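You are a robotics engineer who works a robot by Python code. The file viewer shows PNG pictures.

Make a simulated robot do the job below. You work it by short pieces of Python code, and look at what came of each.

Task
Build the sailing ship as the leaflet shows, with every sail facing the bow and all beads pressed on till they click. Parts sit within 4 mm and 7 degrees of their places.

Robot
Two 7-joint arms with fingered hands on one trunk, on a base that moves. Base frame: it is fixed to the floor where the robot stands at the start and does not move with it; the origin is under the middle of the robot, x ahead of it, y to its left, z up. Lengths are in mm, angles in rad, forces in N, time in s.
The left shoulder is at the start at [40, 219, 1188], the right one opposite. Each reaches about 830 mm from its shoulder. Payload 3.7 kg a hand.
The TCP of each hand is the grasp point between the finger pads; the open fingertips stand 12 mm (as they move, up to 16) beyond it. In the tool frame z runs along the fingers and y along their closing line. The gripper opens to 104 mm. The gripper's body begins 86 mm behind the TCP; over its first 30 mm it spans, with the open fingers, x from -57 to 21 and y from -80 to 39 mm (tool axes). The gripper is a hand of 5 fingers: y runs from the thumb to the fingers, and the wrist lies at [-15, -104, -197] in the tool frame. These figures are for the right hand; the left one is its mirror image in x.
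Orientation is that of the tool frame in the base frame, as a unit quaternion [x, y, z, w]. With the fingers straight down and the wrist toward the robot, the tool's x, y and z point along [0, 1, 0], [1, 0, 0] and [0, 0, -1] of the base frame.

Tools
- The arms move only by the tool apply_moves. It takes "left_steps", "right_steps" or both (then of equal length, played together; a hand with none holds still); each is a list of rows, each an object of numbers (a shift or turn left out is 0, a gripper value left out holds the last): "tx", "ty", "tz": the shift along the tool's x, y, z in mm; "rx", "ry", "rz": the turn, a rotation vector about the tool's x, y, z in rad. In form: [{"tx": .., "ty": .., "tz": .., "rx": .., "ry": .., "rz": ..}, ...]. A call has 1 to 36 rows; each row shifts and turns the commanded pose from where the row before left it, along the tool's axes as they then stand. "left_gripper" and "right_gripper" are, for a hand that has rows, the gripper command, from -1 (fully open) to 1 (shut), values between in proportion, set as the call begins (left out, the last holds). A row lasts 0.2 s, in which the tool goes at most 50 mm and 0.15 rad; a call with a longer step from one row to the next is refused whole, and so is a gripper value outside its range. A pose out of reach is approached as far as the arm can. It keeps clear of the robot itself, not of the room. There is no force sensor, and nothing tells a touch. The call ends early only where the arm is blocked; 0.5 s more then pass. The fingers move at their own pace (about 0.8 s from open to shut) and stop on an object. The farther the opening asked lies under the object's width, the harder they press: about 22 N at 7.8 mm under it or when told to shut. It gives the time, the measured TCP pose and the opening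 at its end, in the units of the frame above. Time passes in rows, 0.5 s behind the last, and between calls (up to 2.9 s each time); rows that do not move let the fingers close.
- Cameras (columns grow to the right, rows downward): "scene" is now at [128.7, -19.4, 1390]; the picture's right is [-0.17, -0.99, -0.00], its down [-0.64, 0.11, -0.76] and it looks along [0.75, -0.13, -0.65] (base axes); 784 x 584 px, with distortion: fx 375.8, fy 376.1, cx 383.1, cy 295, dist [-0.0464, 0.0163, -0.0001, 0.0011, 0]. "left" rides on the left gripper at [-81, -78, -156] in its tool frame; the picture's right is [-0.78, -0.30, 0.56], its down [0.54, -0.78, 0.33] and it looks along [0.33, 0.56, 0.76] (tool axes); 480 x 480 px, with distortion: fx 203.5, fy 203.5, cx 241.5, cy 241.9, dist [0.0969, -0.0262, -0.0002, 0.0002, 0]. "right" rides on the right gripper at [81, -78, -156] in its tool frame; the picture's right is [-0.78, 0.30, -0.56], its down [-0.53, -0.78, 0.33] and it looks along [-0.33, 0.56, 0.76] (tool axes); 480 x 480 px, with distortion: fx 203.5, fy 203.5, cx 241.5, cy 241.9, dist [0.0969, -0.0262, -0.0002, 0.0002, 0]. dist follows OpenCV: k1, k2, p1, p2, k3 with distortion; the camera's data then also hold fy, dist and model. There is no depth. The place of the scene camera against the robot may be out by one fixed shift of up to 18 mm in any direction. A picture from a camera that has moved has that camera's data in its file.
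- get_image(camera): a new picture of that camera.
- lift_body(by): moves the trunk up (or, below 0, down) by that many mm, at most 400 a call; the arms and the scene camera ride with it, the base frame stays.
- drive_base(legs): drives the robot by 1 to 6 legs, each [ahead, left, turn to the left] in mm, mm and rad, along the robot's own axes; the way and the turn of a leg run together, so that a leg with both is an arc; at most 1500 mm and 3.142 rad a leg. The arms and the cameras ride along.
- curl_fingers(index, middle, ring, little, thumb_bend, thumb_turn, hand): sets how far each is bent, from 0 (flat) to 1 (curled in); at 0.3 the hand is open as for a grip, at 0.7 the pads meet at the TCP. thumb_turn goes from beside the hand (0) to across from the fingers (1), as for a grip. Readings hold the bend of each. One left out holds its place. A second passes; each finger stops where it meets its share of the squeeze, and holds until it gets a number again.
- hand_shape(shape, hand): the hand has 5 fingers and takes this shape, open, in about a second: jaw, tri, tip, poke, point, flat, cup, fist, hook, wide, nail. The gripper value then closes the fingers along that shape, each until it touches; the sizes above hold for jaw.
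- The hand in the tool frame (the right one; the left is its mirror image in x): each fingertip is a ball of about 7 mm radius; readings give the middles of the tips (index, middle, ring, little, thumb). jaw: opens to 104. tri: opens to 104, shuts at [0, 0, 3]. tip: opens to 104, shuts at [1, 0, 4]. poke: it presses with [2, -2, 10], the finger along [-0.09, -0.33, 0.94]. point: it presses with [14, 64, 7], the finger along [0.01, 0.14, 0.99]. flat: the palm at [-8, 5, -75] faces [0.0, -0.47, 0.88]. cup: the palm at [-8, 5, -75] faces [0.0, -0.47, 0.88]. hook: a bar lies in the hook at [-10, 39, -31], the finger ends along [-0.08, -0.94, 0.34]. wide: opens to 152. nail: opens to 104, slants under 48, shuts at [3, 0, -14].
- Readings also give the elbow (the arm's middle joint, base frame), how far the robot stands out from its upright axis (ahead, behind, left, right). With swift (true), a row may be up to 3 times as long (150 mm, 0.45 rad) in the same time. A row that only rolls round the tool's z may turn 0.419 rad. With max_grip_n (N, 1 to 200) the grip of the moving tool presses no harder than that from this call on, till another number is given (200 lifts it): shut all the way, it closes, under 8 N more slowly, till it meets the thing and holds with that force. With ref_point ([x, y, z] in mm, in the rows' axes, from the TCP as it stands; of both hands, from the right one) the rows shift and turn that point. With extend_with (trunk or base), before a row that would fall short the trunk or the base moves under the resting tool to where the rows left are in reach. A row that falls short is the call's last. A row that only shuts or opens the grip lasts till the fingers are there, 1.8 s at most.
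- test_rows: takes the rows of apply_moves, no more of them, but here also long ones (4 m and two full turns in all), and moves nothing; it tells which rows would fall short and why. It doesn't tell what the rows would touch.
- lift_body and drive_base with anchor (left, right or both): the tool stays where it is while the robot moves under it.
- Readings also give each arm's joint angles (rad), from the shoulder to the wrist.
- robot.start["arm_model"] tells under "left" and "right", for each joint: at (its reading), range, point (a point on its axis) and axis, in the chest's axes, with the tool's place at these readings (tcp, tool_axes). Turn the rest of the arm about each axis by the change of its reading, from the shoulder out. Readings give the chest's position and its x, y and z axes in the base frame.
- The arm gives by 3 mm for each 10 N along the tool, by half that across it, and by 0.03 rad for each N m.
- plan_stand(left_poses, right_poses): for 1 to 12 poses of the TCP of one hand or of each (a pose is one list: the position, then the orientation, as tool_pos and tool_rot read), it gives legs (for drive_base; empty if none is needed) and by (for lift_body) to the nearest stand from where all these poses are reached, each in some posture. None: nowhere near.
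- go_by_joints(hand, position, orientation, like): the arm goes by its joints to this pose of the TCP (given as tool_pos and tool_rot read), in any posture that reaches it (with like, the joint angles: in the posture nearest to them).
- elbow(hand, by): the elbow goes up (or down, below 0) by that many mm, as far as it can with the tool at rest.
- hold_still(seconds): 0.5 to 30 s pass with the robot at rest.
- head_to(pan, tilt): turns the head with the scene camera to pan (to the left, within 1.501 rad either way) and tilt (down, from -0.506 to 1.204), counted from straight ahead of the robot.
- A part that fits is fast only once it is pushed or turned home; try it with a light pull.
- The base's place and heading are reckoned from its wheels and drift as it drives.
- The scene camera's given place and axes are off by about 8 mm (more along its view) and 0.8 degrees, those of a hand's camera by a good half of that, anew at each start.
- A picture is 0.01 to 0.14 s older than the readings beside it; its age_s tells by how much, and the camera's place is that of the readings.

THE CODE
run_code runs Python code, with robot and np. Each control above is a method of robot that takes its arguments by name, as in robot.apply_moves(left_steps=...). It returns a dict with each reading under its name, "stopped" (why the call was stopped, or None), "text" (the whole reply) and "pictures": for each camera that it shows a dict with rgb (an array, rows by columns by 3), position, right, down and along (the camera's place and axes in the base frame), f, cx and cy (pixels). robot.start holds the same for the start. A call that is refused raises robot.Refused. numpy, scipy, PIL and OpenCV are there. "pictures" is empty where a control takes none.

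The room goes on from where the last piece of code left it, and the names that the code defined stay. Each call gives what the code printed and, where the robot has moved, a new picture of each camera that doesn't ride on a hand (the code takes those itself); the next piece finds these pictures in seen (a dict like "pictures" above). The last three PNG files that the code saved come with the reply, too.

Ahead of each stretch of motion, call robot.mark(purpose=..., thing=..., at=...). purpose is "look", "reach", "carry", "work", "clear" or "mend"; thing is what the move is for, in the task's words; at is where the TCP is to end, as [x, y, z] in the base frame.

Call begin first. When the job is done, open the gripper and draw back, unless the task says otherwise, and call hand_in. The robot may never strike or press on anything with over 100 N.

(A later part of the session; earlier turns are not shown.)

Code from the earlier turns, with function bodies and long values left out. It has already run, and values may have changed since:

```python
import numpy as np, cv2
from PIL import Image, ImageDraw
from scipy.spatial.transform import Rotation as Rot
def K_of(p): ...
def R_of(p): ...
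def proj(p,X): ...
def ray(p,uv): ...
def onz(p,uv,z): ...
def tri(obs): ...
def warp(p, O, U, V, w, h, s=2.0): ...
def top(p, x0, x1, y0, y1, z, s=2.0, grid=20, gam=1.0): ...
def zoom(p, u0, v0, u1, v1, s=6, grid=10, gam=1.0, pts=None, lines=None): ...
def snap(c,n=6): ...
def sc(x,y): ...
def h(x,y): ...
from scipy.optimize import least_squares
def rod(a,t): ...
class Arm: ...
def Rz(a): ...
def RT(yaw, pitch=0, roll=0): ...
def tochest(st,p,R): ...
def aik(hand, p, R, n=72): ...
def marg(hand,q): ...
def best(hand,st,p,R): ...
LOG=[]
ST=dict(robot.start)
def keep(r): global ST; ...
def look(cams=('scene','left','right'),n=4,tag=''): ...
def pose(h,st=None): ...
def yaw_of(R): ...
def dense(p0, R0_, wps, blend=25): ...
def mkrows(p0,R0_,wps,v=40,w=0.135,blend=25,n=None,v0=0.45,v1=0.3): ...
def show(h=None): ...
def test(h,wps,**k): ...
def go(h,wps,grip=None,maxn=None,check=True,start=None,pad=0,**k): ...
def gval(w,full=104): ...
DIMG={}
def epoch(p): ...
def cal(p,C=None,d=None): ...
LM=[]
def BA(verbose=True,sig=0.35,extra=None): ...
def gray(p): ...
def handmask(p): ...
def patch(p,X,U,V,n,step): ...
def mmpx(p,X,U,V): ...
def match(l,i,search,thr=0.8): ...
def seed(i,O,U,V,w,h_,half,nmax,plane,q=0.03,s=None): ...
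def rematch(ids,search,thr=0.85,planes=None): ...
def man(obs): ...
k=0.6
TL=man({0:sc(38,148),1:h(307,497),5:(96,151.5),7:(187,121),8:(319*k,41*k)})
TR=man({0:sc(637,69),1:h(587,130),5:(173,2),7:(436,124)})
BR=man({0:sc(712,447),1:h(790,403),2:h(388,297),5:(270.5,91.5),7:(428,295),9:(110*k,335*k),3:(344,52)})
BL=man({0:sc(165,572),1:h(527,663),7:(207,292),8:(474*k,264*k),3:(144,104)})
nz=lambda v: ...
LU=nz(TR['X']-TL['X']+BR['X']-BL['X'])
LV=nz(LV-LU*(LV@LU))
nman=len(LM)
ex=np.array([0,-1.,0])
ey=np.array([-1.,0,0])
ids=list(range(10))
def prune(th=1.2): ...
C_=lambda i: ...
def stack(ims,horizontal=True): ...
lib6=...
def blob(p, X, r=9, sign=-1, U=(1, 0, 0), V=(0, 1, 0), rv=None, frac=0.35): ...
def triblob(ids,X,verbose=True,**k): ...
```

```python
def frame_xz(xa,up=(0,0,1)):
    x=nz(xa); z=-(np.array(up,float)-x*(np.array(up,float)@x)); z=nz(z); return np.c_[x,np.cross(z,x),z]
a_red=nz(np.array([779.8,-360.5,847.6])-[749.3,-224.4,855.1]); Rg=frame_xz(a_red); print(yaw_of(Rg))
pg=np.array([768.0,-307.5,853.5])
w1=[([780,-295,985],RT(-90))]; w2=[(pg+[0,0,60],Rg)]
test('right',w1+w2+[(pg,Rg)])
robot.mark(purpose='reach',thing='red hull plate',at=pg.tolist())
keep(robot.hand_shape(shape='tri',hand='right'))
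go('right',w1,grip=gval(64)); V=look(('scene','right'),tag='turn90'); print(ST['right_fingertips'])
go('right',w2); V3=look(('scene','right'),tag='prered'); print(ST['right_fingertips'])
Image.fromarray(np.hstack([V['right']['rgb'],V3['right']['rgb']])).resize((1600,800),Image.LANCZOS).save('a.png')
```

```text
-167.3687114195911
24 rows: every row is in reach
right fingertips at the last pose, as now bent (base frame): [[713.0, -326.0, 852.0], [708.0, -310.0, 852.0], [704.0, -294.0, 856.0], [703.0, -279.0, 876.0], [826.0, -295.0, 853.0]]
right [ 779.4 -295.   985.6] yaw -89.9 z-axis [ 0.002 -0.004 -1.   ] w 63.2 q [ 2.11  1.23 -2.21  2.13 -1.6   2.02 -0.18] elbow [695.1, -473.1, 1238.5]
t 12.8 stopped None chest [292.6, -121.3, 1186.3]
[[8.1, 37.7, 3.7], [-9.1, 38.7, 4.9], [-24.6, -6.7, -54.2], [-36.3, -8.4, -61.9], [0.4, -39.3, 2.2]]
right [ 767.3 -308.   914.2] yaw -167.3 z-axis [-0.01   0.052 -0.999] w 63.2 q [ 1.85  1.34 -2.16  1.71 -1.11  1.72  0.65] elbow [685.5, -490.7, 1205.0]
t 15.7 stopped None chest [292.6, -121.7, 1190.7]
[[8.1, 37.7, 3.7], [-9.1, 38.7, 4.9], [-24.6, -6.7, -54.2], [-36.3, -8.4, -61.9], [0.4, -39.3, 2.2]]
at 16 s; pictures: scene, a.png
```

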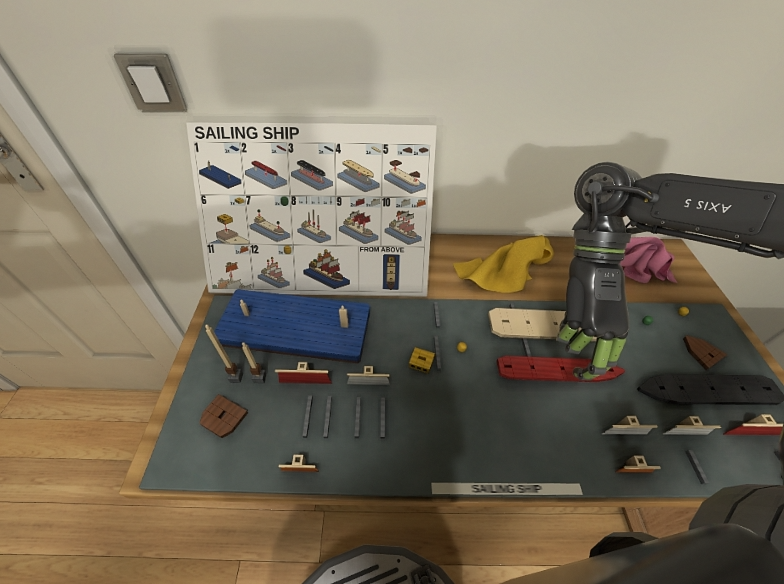

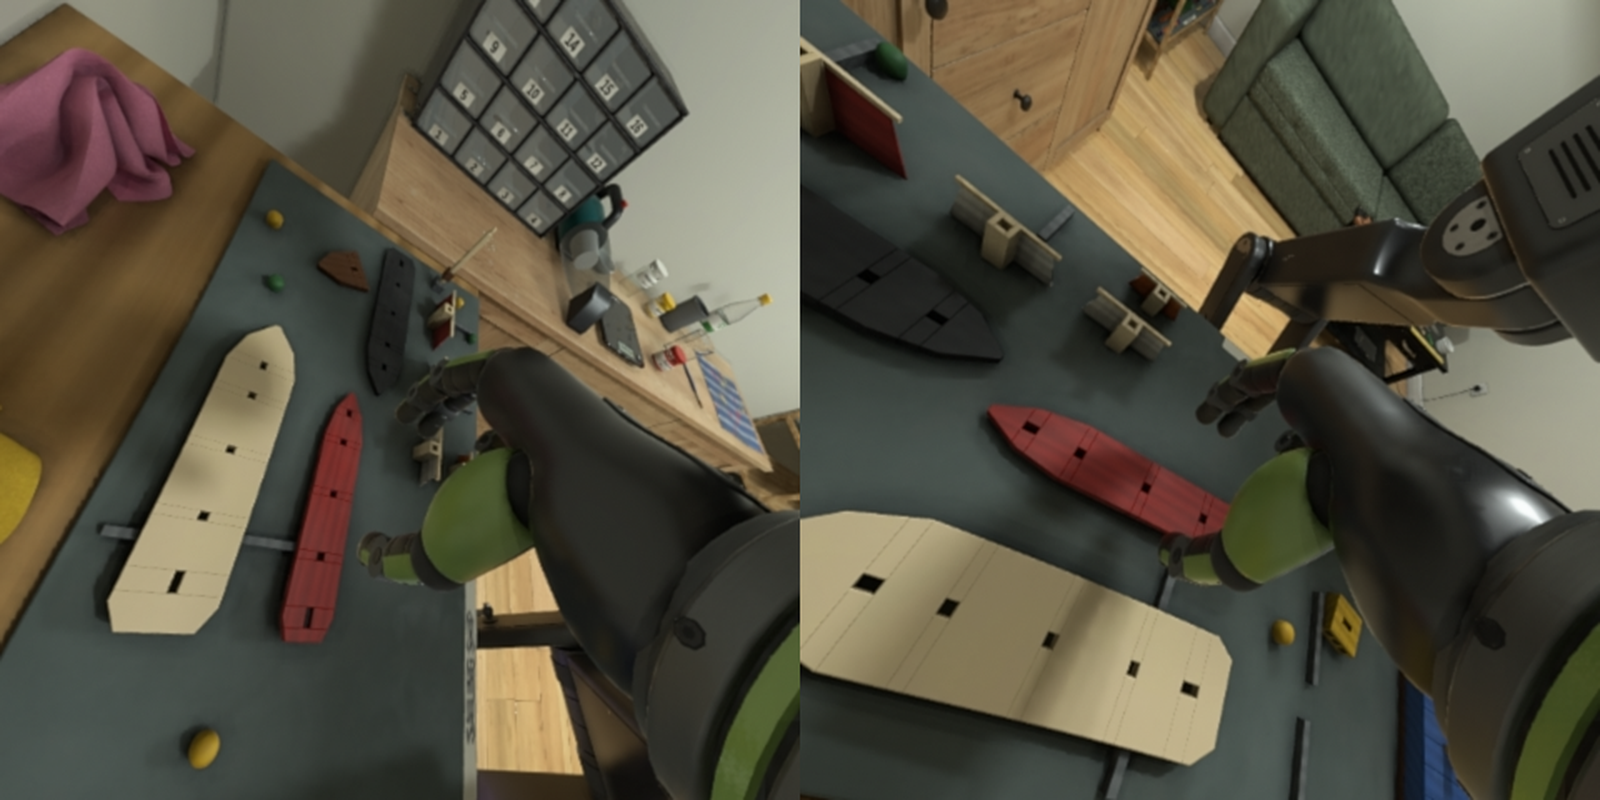

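```python
print([(p['id'],p['cam'],p['tag']) for p in LOG[10:]])
HO={}
def addblob(name,X,ids,r=8,th=1.5,**k):
    X=np.array(X,float); obs={}
    for i in ids:
        p=C_(i); u=proj(p,X)
        if u.min()<8 or u[0]>p['rgb'].shape[1]-8 or u[1]>p['rgb'].shape[0]-8: continue
        uv=blob(p,X,r=r,**k)
        if np.linalg.norm(uv-u)<th*3: obs[i]=uv
    while len(obs)>2:
        X2,e=tri([(C_(i),u) for i,u in obs.items()]); en=np.linalg.norm(e,axis=1)
        if en.max()<th: break
        del obs[list(obs)[int(np.argmax(en))]]
    X,e=tri([(C_(i),u) for i,u in obs.items()])
    if name in HO: HO[name].update(X=X,X0=X.copy(),obs=obs)
    else: HO[name]=dict(X=X,X0=X.copy(),obs=obs,plane='blob'); LM.append(HO[name])
    return X
red0=[(749.3,-224.4,855.1),(757.9,-263.4,853.2),(768.9,-311.8,850.3),(779.8,-360.5,847.6),(786.5,-391.5,845.8)]
tan0=[(840.9,-219.2,854),(849.1,-257.9,852.5),(859.9,-307,850.1),(870.3,-355.9,847.9),(876.8,-387.4,846.4)]
for k in range(5):
    addblob('red%d'%k,red0[k],[0,1,2,3,7,11]+([9] if k<4 else [])+([13] if k>0 else [])+([12] if k<3 else []),r=11 if k==0 else 8)
    addblob('tan%d'%k,tan0[k],[0,1,2,3,7,9,11,13],r=11 if k==0 else 8)
rematch([10,12],4,0.88,planes=('leaf','floor')); rematch([11,13],4,0.9,planes=('floor',))
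BA(False); prune(1.0); BA()
for n,l in HO.items(): print(n,np.round(l['X'],1),{i:round(float(np.linalg.norm(proj(C_(i),l['X'])-u)),1) for i,u in l['obs'].items()})
p,R=pose('right'); tips=np.array(ST['right_fingertips'])@R.T+p
stack([zoom(C_(13),200,200,340,370,s=6,pts=tips),zoom(C_(12),540,290,640,400,s=8,pts=tips)]).save('a.png')
stack([top(C_(i),730,910,-450,-180,849,s=3,gam=0.7) for i in (11,13)]).save('b.png')
```

```text
[(10, 'scene', 'turn90'), (11, 'right', 'turn90'), (12, 'scene', 'prered'), (13, 'right', 'prered')]
right [ 2.6 -2.3  0.2 -1.9 -7.2  8.8] +- [1.5 1.2 1.6 1.5 1.6 1.5]
left [-1.2  1.   3.6  2.1 -0.4 -1.5] +- [1.4 1.1 1.7 1.4 1.4 1.6]
scene [ 4.8  0.8 11.6 -3.   8.9 -9.3] +- [3.3 1.2 1.4 1.2 1.4 1.5]
shift [-5.4 -0.   5.1] +- [1.8 3.1 2.5]
odo [ 1.  -2.6 -0.4] +- [0.7 0.9 0.9]
0s:n179,0.09,d0.7/1.5 1l:n130,0.14,d0.4/2.0 2r:n82,0.12,d0.4/1.5 3s:n153,0.08,d0.3/0.9 4s:n145,0.08,d0.3/0.9 5l:n146,0.11,d0.2/1.1 6r:n44,0.12,d0.7/1.5 7s:n195,0.09,d0.6/0.7 8l:n52,0.10,d0.5/1.0 9r:n22,0.10,d0.6/0.9 10s:n122,0.07,d0.4/0.9 12s:n125,0.08,d0.6/1.3
red0 [ 749.5 -224.6  855. ] {0: 0.1, 1: 0.1, 2: 0.2, 3: 0.1, 7: 0.0, 9: 0.1, 12: 0.0}
tan0 [ 841.1 -219.3  853.9] {0: 0.0, 1: 0.1, 2: 0.1, 3: 0.0, 7: 0.2, 9: 0.0}
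red1 [ 758.1 -263.5  853.1] {0: 0.2, 1: 0.2, 2: 0.1, 3: 0.0, 7: 0.2, 9: 0.2, 12: 0.1}
tan1 [ 849.3 -258.3  852.3] {0: 0.2, 1: 0.1, 2: 0.3, 3: 0.0, 7: 0.1, 9: 0.1}
red2 [ 769.1 -312.   850.3] {0: 0.0, 1: 0.1, 2: 0.0, 3: 0.1, 7: 0.1, 9: 0.1, 12: 0.0}
tan2 [ 859.9 -307.2  850. ] {0: 0.2, 1: 0.1, 2: 0.2, 3: 0.0, 7: 0.1, 9: 0.2}
red3 [ 780.  -360.8  847.3] {0: 0.1, 2: 0.1, 3: 0.1, 7: 0.2, 9: 0.1}
tan3 [ 870.5 -356.1  847.6] {0: 0.1, 1: 0.1, 2: 0.1, 3: 0.1, 7: 0.2, 9: 0.1}
red4 [ 786.3 -391.9  846.2] {0: 0.1, 2: 0.1, 3: 0.1, 7: 0.1}
tan4 [ 877.  -387.7  846.2] {0: 0.1, 1: 0.1, 2: 0.0, 3: 0.1, 7: 0.1, 9: 0.1}
at 16 s; pictures: a.png, b.png
```

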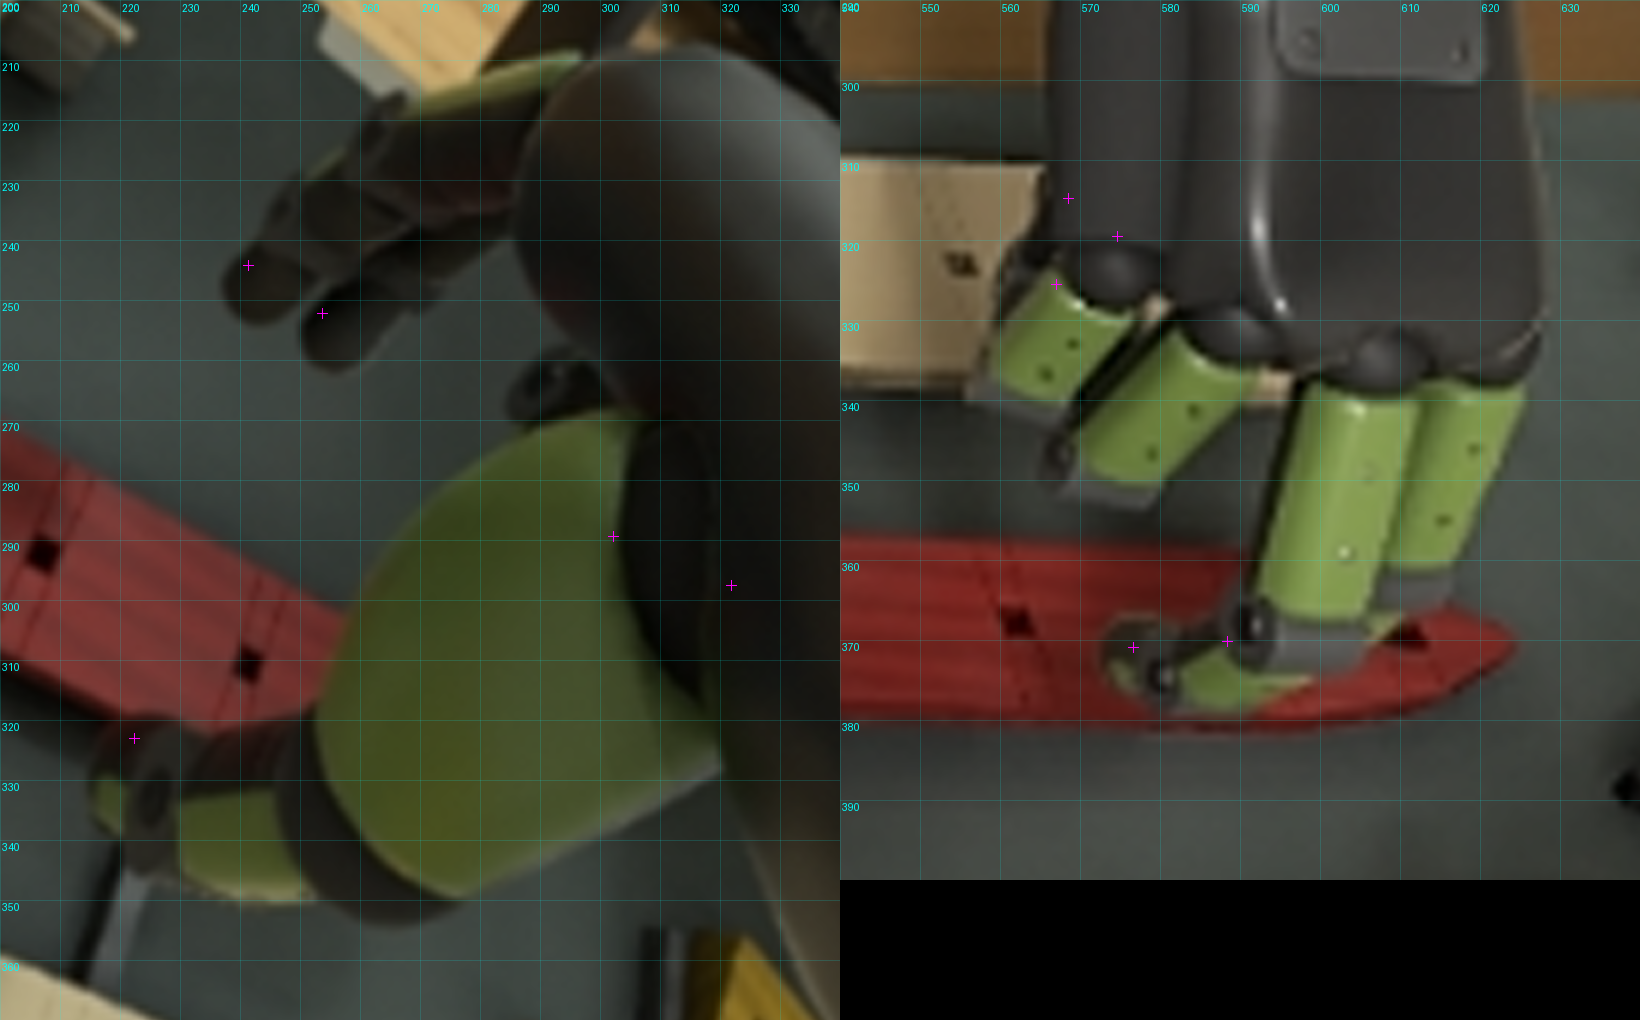

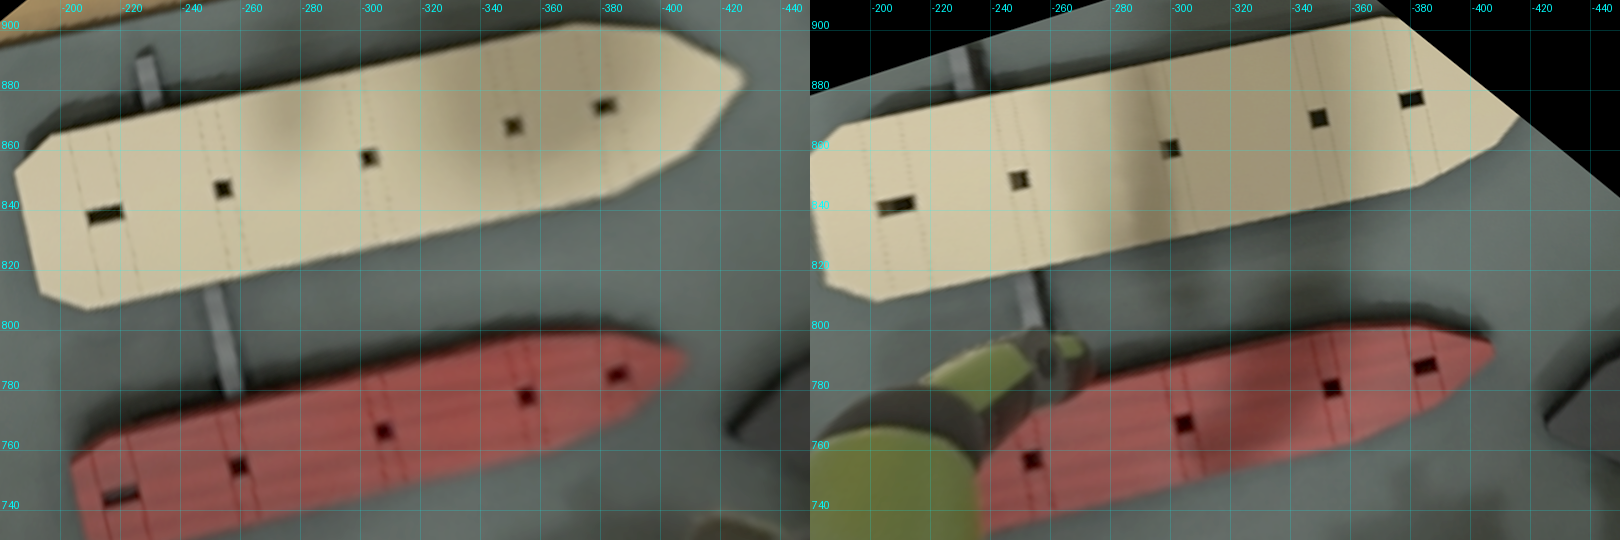

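```python
for i,off in ((11,[-2,5.5,0]),(13,[0,7.5,0])):
    for n,l in HO.items():
        if i==13 and n=='red0': continue
        l['obs'][i]=blob(C_(i),l['X']+off,r=11 if n[-1]=='0' else 8)
BA(False,sig=1.0); BA()
for n,l in HO.items(): print(n,np.round(l['X'],1),{i:round(float(np.linalg.norm(proj(C_(i),l['X'])-u)),1) for i,u in l['obs'].items()})
print(proj(C_(13),tips)); print({i:np.round(DIMG[i],1) for i in (2,6,9,11,13)})
```

```text
right [-0.1 -4.   0.6 -1.6 -7.7  8.3] +- [1.  0.8 1.5 1.3 1.5 1.4]
left [-2.1  1.5  5.5  1.5 -1.1 -2. ] +- [1.4 0.9 1.5 1.3 1.3 1.3]
scene [ 2.7  1.1 11.3 -3.1  8.1 -9.8] +- [3.2 1.2 1.4 1.1 1.4 1.3]
shift [-3.3 -0.6  3.6] +- [1.7 3.  2.4]
odo [ 0.8 -1.9 -0.2] +- [0.6 0.9 0.9]
0s:n179,0.09,d0.7/1.5 1l:n130,0.15,d0.6/2.0 2r:n82,0.13,d0.7/1.7 3s:n153,0.08,d0.3/1.0 4s:n145,0.08,d0.3/0.9 5l:n146,0.12,d0.3/1.2 6r:n44,0.13,d0.9/1.8 7s:n195,0.09,d0.6/0.7 8l:n52,0.10,d0.5/0.9 9r:n22,0.13,d0.3/0.6 10s:n122,0.07,d0.4/1.0 11r:n10,0.11,d0.2/0.6 12s:n125,0.08,d0.6/1.5 13r:n9,0.12,d0.2/0.6
red0 [ 750.  -221.2  854.6] {0: 0.2, 1: 0.1, 2: 0.2, 3: 0.1, 7: 0.0, 9: 0.1, 12: 0.0, 11: 0.1}
tan0 [ 841.8 -216.   853.1] {0: 0.0, 1: 0.1, 2: 0.2, 3: 0.1, 7: 0.1, 9: 0.1, 11: 0.1, 13: 0.1}
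red1 [ 758.9 -260.   852.5] {0: 0.2, 1: 0.1, 2: 0.1, 3: 0.0, 7: 0.2, 9: 0.2, 12: 0.1, 11: 0.1, 13: 0.1}
tan1 [ 850.1 -254.9  851.4] {0: 0.2, 1: 0.1, 2: 0.2, 3: 0.1, 7: 0.0, 9: 0.1, 11: 0.1, 13: 0.1}
red2 [ 769.7 -308.4  849.7] {0: 0.0, 1: 0.1, 2: 0.0, 3: 0.2, 7: 0.1, 9: 0.1, 12: 0.0, 11: 0.1, 13: 0.2}
tan2 [ 860.6 -303.7  849.2] {0: 0.2, 1: 0.0, 2: 0.2, 3: 0.1, 7: 0.1, 9: 0.2, 11: 0.2, 13: 0.1}
red3 [ 780.6 -357.   846.9] {0: 0.0, 2: 0.1, 3: 0.1, 7: 0.3, 9: 0.1, 11: 0.0, 13: 0.1}
tan3 [ 870.8 -352.4  847.1] {0: 0.1, 1: 0.2, 2: 0.1, 3: 0.1, 7: 0.3, 9: 0.0, 11: 0.1, 13: 0.2}
red4 [ 787.3 -388.3  845.4] {0: 0.2, 2: 0.1, 3: 0.1, 7: 0.1, 11: 0.0, 13: 0.1}
tan4 [ 877.3 -383.5  846. ] {0: 0.1, 1: 0.1, 2: 0.1, 3: 0.1, 7: 0.2, 9: 0.2, 11: 0.3, 13: 0.1}
[[244.27376222 246.01289011]
 [256.5136743  254.04775421]
 [306.26906699 292.12047877]
 [326.15057103 300.38047437]
 [225.87722931 325.5251872 ]]
{2: array([ 0.4, -0.4, -0.5,  0. ,  0.3, -1.7]), 6: array([-0.2,  0.8,  0.3,  0.4,  0.4,  1.7]), 9: array([ 0.2, -0.2,  0. ,  0.1, -0.4, -0.4]), 11: array([-0. , -0.2,  0.1, -0.5,  0.1, -0.3]), 13: array([ 0.1, -0.1,  0.1, -0.2, -0.2,  0.5])}
at 16 s; pictures: none, as the robot has not moved
```

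```python
def linefit(Xs,ss):
    A=np.c_[np.ones(len(ss)),ss]; c=np.linalg.lstsq(A,np.array(Xs),rcond=None)[0]; return c[0],c[1]
SS=np.array([0,40,90,140,172.])
for nm in ('red','tan'):
    Xs=np.array([HO[nm+str(k)]['X'] for k in range(5)]); print(nm,np.round(np.linalg.norm(Xs-Xs[0],axis=1),2))
o,a=linefit([HO['red%d'%k]['X'] for k in range(5)],SS); a=nz(a); Rg=frame_xz(a); pg=o+86*a+[0,0,0.7]; print(pg,a)
robot.mark(purpose='reach',thing='red hull plate',at=pg.tolist())
go('right',[(pg,Rg)],v=25)
def grip(h,val,maxn=None):
    kw={h+'_gripper':float(val),h+'_steps':[{'tz':0.0}]}
    if maxn: kw['max_grip_n']=maxn
    r=keep(robot.apply_moves(**kw)); show(h); print(ST[h+'_fingertips']); return r
grip('right',1,14)
V=look(('scene','right'),tag='gripred')
zoom(V['right'],100,150,380,420,s=4,gam=0.7).save('a.png')
```

```text
red [  0.    39.82  89.53 139.38 171.41]
tan [  0.    39.84  89.79 139.58 171.39]
[ 768.85692941 -304.97386035  850.62692198] [ 0.21781751 -0.97449266 -0.05403327]
right [ 768.4 -304.8  852.7] yaw -167.7 z-axis [-0.023  0.052 -0.998] w 64.8 q [ 1.69  1.26 -2.17  1.62 -1.12  1.58  0.58] elbow [701.6, -473.3, 1187.6]
t 17.1 stopped None chest [290.6, -121.5, 1186.2]
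right [ 770.6 -303.7  850.6] yaw -167.7 z-axis [-0.01   0.054 -0.998] w 53.2 q [ 1.69  1.26 -2.17  1.63 -1.12  1.57  0.58] elbow [699.1, -473.3, 1187.7]
t 18.4 stopped None chest [292.7, -121.0, 1185.0]
[[9.0, 36.9, 3.4], [-9.5, 37.9, 2.9], [-24.9, -7.3, -56.5], [-36.2, -7.2, -63.8], [0.3, -27.2, 2.8]]
at 19 s; pictures: scene, a.png
```

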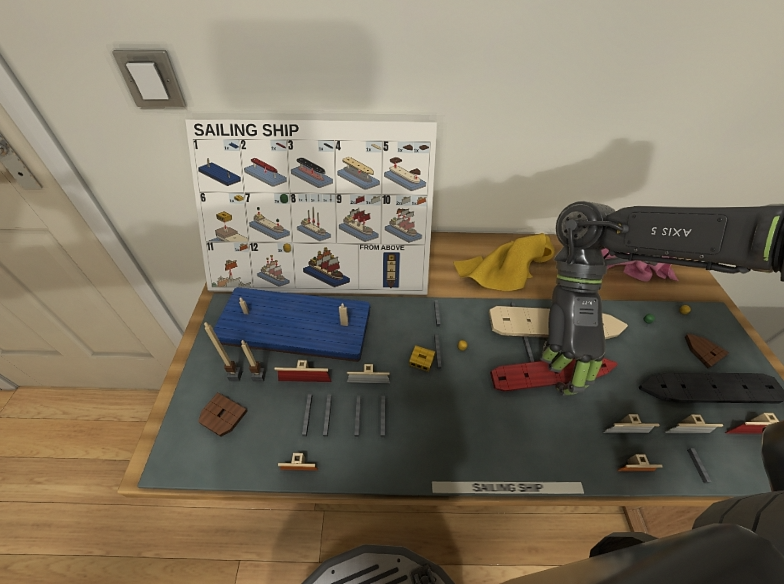

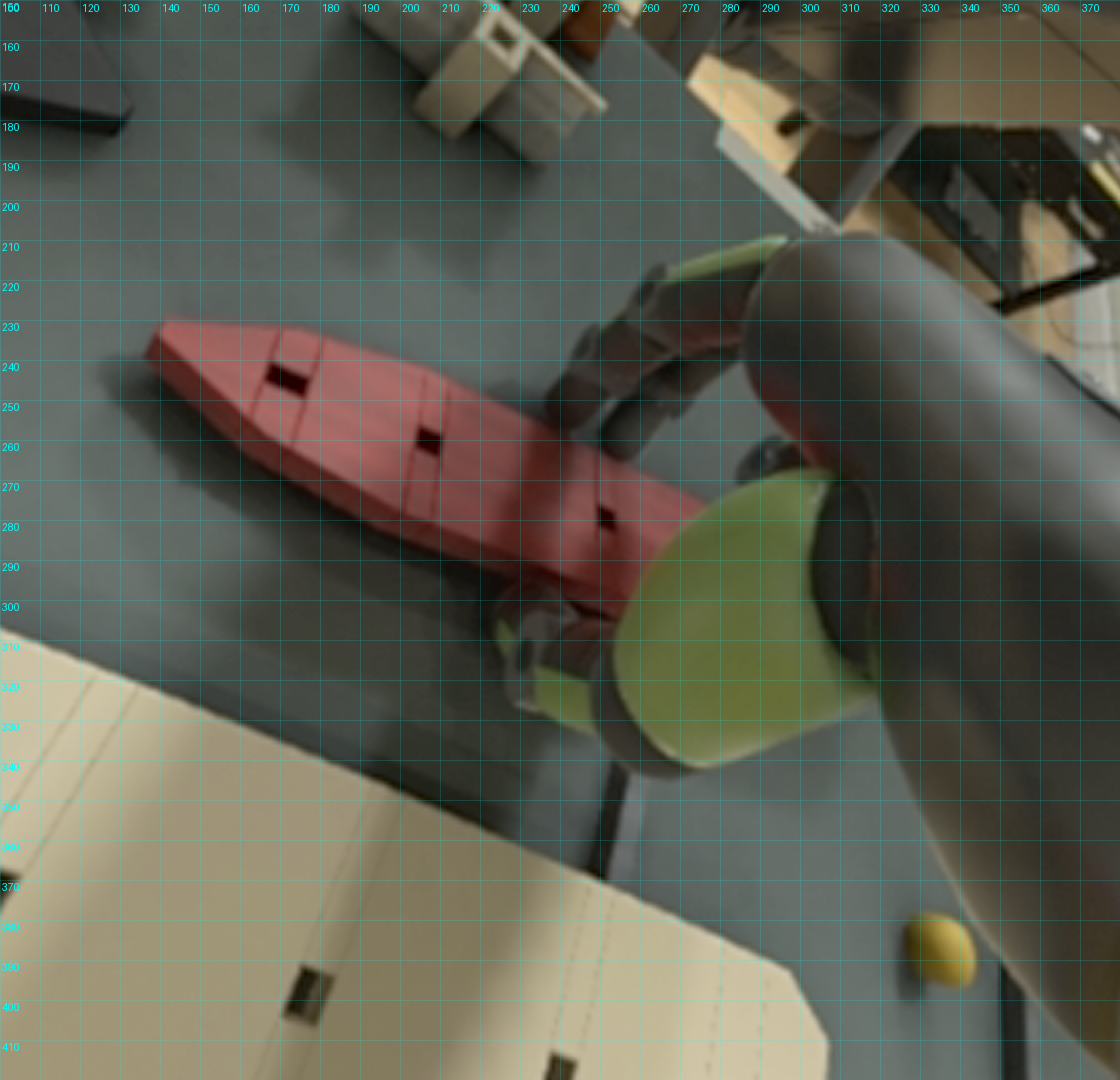

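```python
print([(p['id'],p['cam'],p['tag']) for p in LOG[14:]])
for l in LM:
    if l['plane']=='table' and len(l['obs'])>2 and l['X'][2]<842: print(np.round(l['X'],1),list(l['obs']))
for k in range(5):
    u=proj(C_(15),HO['tan%d'%k]['X']); print(u)
    if 10<u.min() and u.max()<470: uv=blob(C_(15),HO['tan%d'%k]['X']); print(uv-u)
stack([top(C_(i),710,830,-430,-190,847,s=3.5,gam=0.7) for i in (14,15)]).save('a.png')
stack([zoom(C_(15),110,160,190,260,s=9,gam=0.6),zoom(C_(15),210,230,290,330,s=9,gam=0.5)]).save('b.png')
```

```text
[(14, 'scene', 'gripred'), (15, 'right', 'gripred')]
[921.1 166.8 837.1] [7, 3, 4]
[ 765.7 -434.6  837. ] [7, 0, 3, 4, 6]
[ 595.2 -320.7  836. ] [7, 0, 2, 3, 4, 6]
[ 548.2 -135.4  835.6] [7, 0, 2, 3, 4, 5]
[ 565.2 -193.9  835.9] [7, 2, 3, 4]
[ 573.8 -240.6  835.9] [7, 0, 3, 4]
[802.1 287.4 835.1] [7, 0, 3, 4]
[ 572.3 -226.7  836.1] [7, 0, 3, 4]
[ 594.8 -321.5  835.6] [0, 2, 3, 4, 6, 7]
[ 765.1 -434.7  837.3] [0, 3, 4, 6, 7]
[ 829.6 -551.2  839. ] [0, 3, 4, 6, 7]
[281.31554368 434.60635099]
[-0.54663386  0.01293276]
[240.2291458  419.70568018]
[-0.69635591  0.14050351]
[177.63118523 398.45636276]
[-0.69923003  0.22198102]
[ 95.92377977 373.23221615]
[-0.5992484   0.29807696]
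[ 27.62083063 352.97702987]
[-0.85910175  0.73331169]
at 19 s; pictures: a.png, b.png
```

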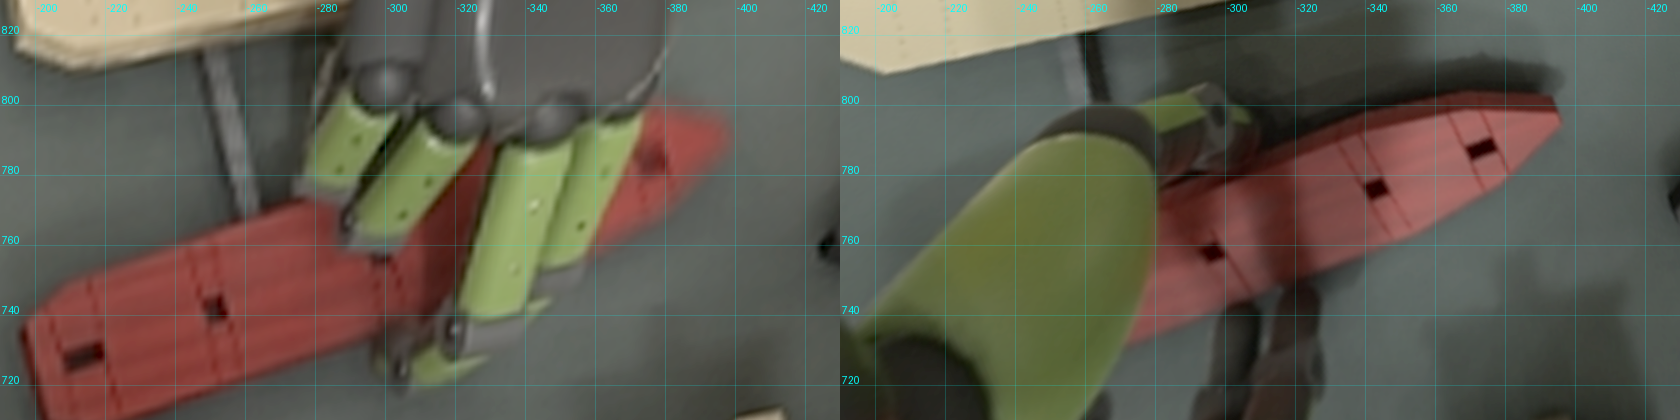

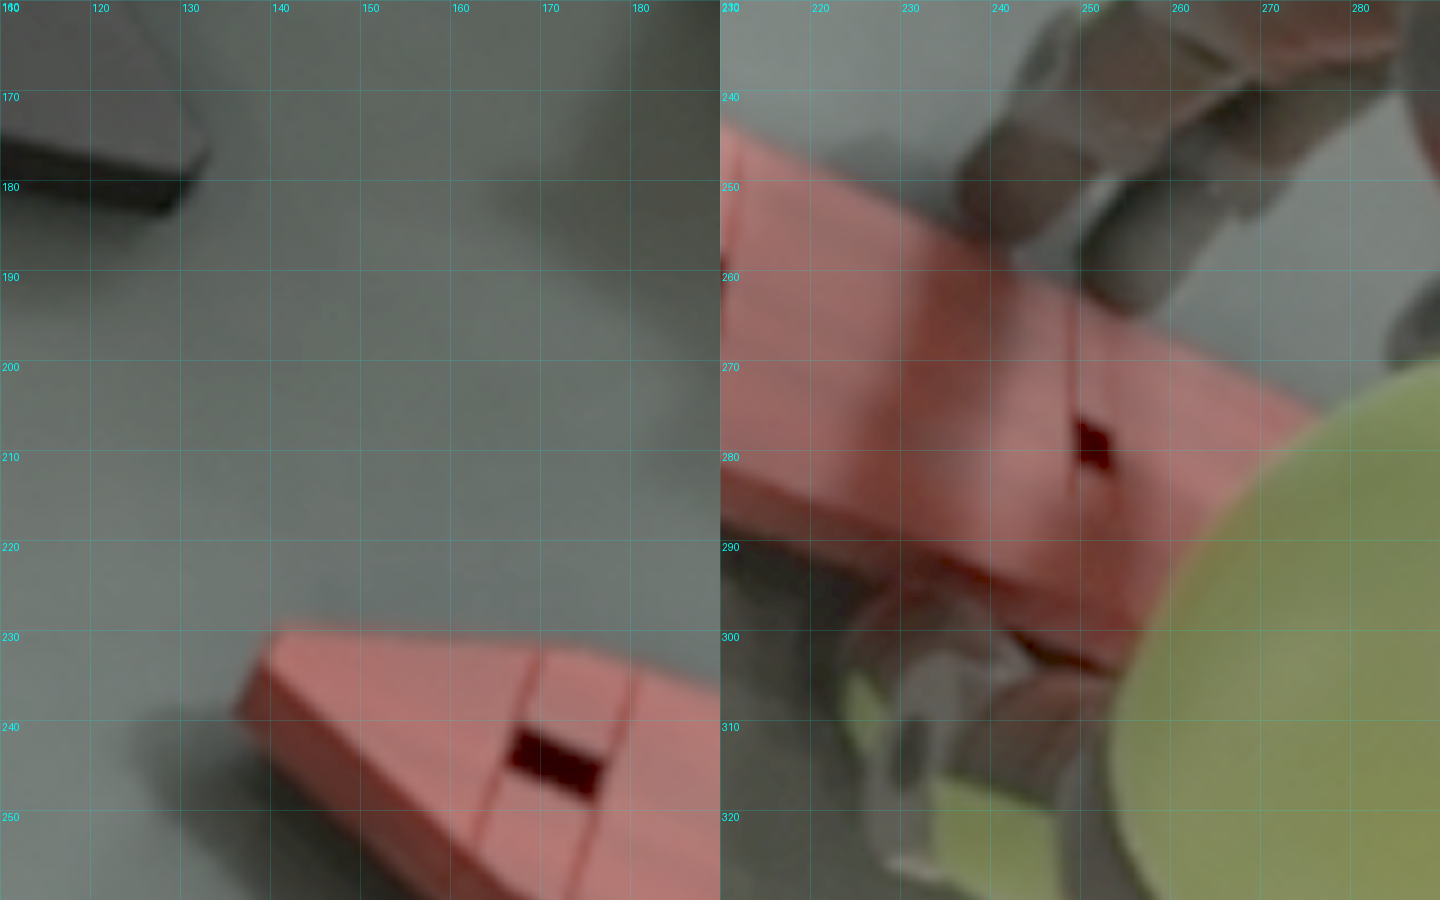

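```python
SS=np.array([0,39.85,89.65,139.45,171.4])
def fitplate(obs,o0,a0):
    # obs: list of (img,k,uv)
    def f(x):
        a=np.array([np.cos(x[3])*np.cos(x[4]),np.sin(x[3])*np.cos(x[4]),np.sin(x[4])])
        return np.concatenate([proj(C_(i),x[:3]+SS[k]*a)-uv for i,k,uv in obs])
    s=least_squares(f,np.r_[o0,np.arctan2(a0[1],a0[0]),np.arcsin(a0[2])],loss='soft_l1',f_scale=0.3); x=s.x
    a=np.array([np.cos(x[3])*np.cos(x[4]),np.sin(x[3])*np.cos(x[4]),np.sin(x[4])])
    print('o',np.round(x[:3],1),'dir %.2f tilt %.2f'%(np.degrees(x[3]),np.degrees(x[4])),'res',np.round(s.fun,1)); return x[:3],a
for k in range(5):
    HO['tan%d'%k]['obs'][15]=blob(C_(15),HO['tan%d'%k]['X'],r=11 if k==0 else 8)
    if k<3 and k>=0: 
        uv=blob(C_(14),HO['tan%d'%k]['X'],r=11 if k==0 else 8)
        if np.linalg.norm(uv-proj(C_(14),HO['tan%d'%k]['X']))<2: HO['tan%d'%k]['obs'][14]=uv
rematch([14],4,0.88,planes=('leaf','floor')); BA()
obs=[(14,0,blob(C_(14),[728,-213,847],r=11)),(14,1,blob(C_(14),[742,-251,847])),(14,4,blob(C_(14),[784,-376,847],r=7)),
(15,2,blob(C_(15),[758,-296,847],r=6)),(15,3,blob(C_(15),[776,-343,847])),(15,4,blob(C_(15),[787,-373,847]))]
o,a=fitplate(obs,[728,-213,847],nz([59,-160,0]))
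p,R=pose('right'); tips=np.array(ST['right_fingertips'])@R.T+p; F=frame_xz(a); print(np.round((tips-o)@F,1), np.round(tips,1))
# thickness from the tip edge
Xt=onz(C_(15),(139,233.3),(o+195*a)[2]); print(Xt,[ (t,np.round(proj(C_(15),Xt-[0,0,t]),1)) for t in (6,8,10,12)],'seen bottom 135.8,239')
```

```text
right [-0.  -4.2  0.5 -1.9 -7.8  8.2] +- [1.  0.7 1.5 1.3 1.5 1.4]
left [-2.2  1.4  5.5  1.3 -1.  -1.9] +- [1.3 0.9 1.5 1.3 1.3 1.3]
scene [ 2.5  1.2 11.3 -3.4  8.1 -9.8] +- [3.1 1.2 1.4 1.1 1.3 1.3]
shift [-3.1 -0.7  3.9] +- [1.7 3.  2.4]
odo [ 0.8 -1.9 -0.3] +- [0.6 0.9 0.9]
0s:n179,0.09,d0.7/1.6 1l:n130,0.15,d0.6/2.0 2r:n82,0.14,d0.7/1.7 3s:n153,0.08,d0.3/1.0 4s:n145,0.08,d0.4/1.0 5l:n146,0.12,d0.3/1.2 6r:n44,0.13,d0.9/1.9 7s:n195,0.08,d0.4/0.5 8l:n52,0.11,d0.5/0.9 9r:n22,0.12,d0.3/0.5 10s:n122,0.06,d0.3/0.7 11r:n10,0.11,d0.2/0.6 12s:n125,0.08,d0.7/1.4 13r:n9,0.14,d0.3/0.7 14s:n124,0.05,d0.5/0.9 15r:n5,0.06,d0.2/0.4
o [ 726.6 -212.6  849.9] dir -69.47 tilt -1.33 res [-0.1 -0.1 -0.4 -0.  -2.3 -1.3 -0.  -0.4 -0.3 -0.4  0.1  0. ]
[[104.2  28.5   0.9]
 [ 85.8  26.9  -0.2]
 [ 78.9 -19.5 -60.3]
 [ 68.  -20.9 -68. ]
 [104.9 -36.1  -0.3]] [[ 736.4 -320.1  846.6]
 [ 731.5 -302.3  848.2]
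 [ 773.  -280.9  908.4]
 [ 770.6 -270.3  916.3]
 [ 797.2 -298.1  847.8]]
[ 796.85248387 -395.1695414   845.40108364] [(6, array([137.2, 236. ])), (8, array([136.6, 236.8])), (10, array([136. , 237.7])), (12, array([135.5, 238.5]))] seen bottom 135.8,239
at 19 s; pictures: none, as the robot has not moved
```

```python
r=keep(robot.hold_still(seconds=0.5)); show('right'); print(ST['right_fingertips'],ST['right_bend'])
print(LOG[13]['st']['right_bend'],LOG[15]['st']['right_bend'])
V=look(('scene','right'),tag='gripred2',n=8)
p,R=pose('right'); tips=np.array(ST['right_fingertips'])@R.T+p
stack([zoom(cal(V['right']),200,220,300,330,s=9,gam=0.5,pts=tips),zoom(cal(V['scene']),530,335,620,410,s=10,gam=0.6,pts=tips)]).save('a.png')
```

```text
right [ 770.1 -304.4  850.5] yaw -167.7 z-axis [-0.014  0.052 -0.999] w 39.4 q [ 1.69  1.26 -2.17  1.63 -1.12  1.57  0.58] elbow [701.1, -472.3, 1187.6]
t 19.0 stopped None chest [291.5, -122.3, 1184.9]
[[8.5, 29.4, 3.4], [-8.3, 31.1, 3.9], [-23.4, -6.9, -62.0], [-36.0, -8.9, -68.0], [0.6, -18.2, 1.6]] [0.53, 0.51, 1.0, 1.0, 0.59, 1.0]
[0.46, 0.46, 0.95, 0.96, 0.45, 0.99] [0.47, 0.46, 0.96, 0.97, 0.54, 1.0]
at 19 s; pictures: scene, a.png
```

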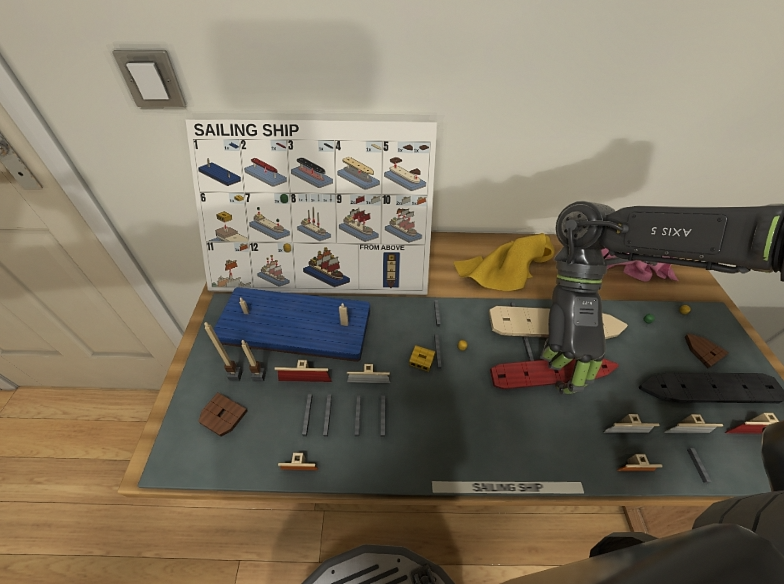

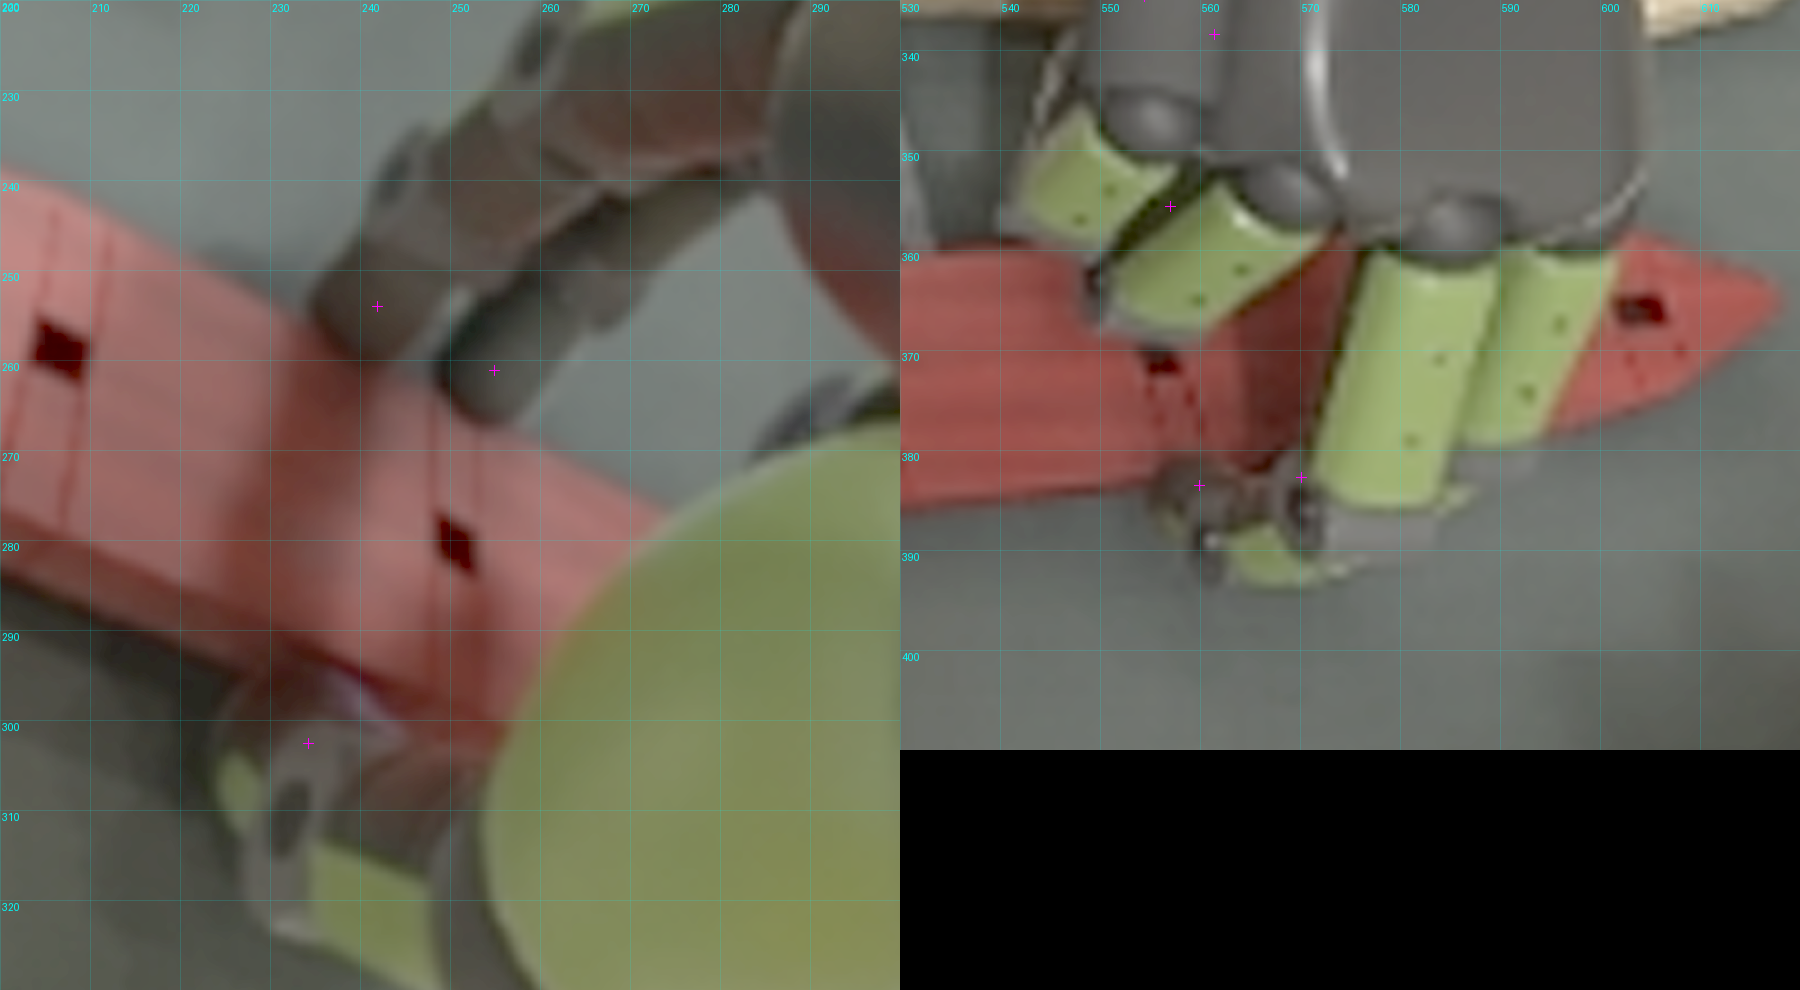

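```python
def pframe(a,roll=0):
    # part frame: x along a, z up
    x=nz(a); y=nz(np.cross([0,0,1.],x)); return np.c_[x,y,np.cross(x,y)]@Rot.from_rotvec([np.radians(roll),0,0]).as_matrix()
def rect(p,o,F,s0,s1,w0,w1,s=6,grid=10,gam=0.7,z=0):
    im=warp(p,o+F@[s0,w1,z],F[:,0],-F[:,1],s1-s0,w1-w0,s); im=Image.fromarray((255*(im/255.)**gam).astype(np.uint8)); d=ImageDraw.Draw(im,'RGBA')
    for a in np.arange(np.ceil(s0/grid)*grid,s1,grid): c=(a-s0)*s; d.line([(c,0),(c,im.height)],fill=(0,255,255,45)); d.text((c+2,2),'%d'%a,fill=(0,255,255,255))
    for b in np.arange(np.ceil(w0/grid)*grid,w1,grid): r=(w1-b)*s; d.line([(0,r),(im.width,r)],fill=(0,255,255,45)); d.text((2,r+1),'%d'%b,fill=(0,255,255,255))
    return im
oR,aR=linefit([HO['red%d'%k]['X'] for k in range(5)],SS); oT,aT=linefit([HO['tan%d'%k]['X'] for k in range(5)],SS)
stack([rect(C_(11),oR,pframe(aR),-35,225,-28,28),rect(C_(13),oR,pframe(aR),-35,225,-28,28),rect(C_(11),oT,pframe(aT),-35,225,-38,38),rect(C_(13),oT,pframe(aT),-35,225,-38,38)],False).save('a.png')
```

```text
at 19 s; pictures: a.png
```

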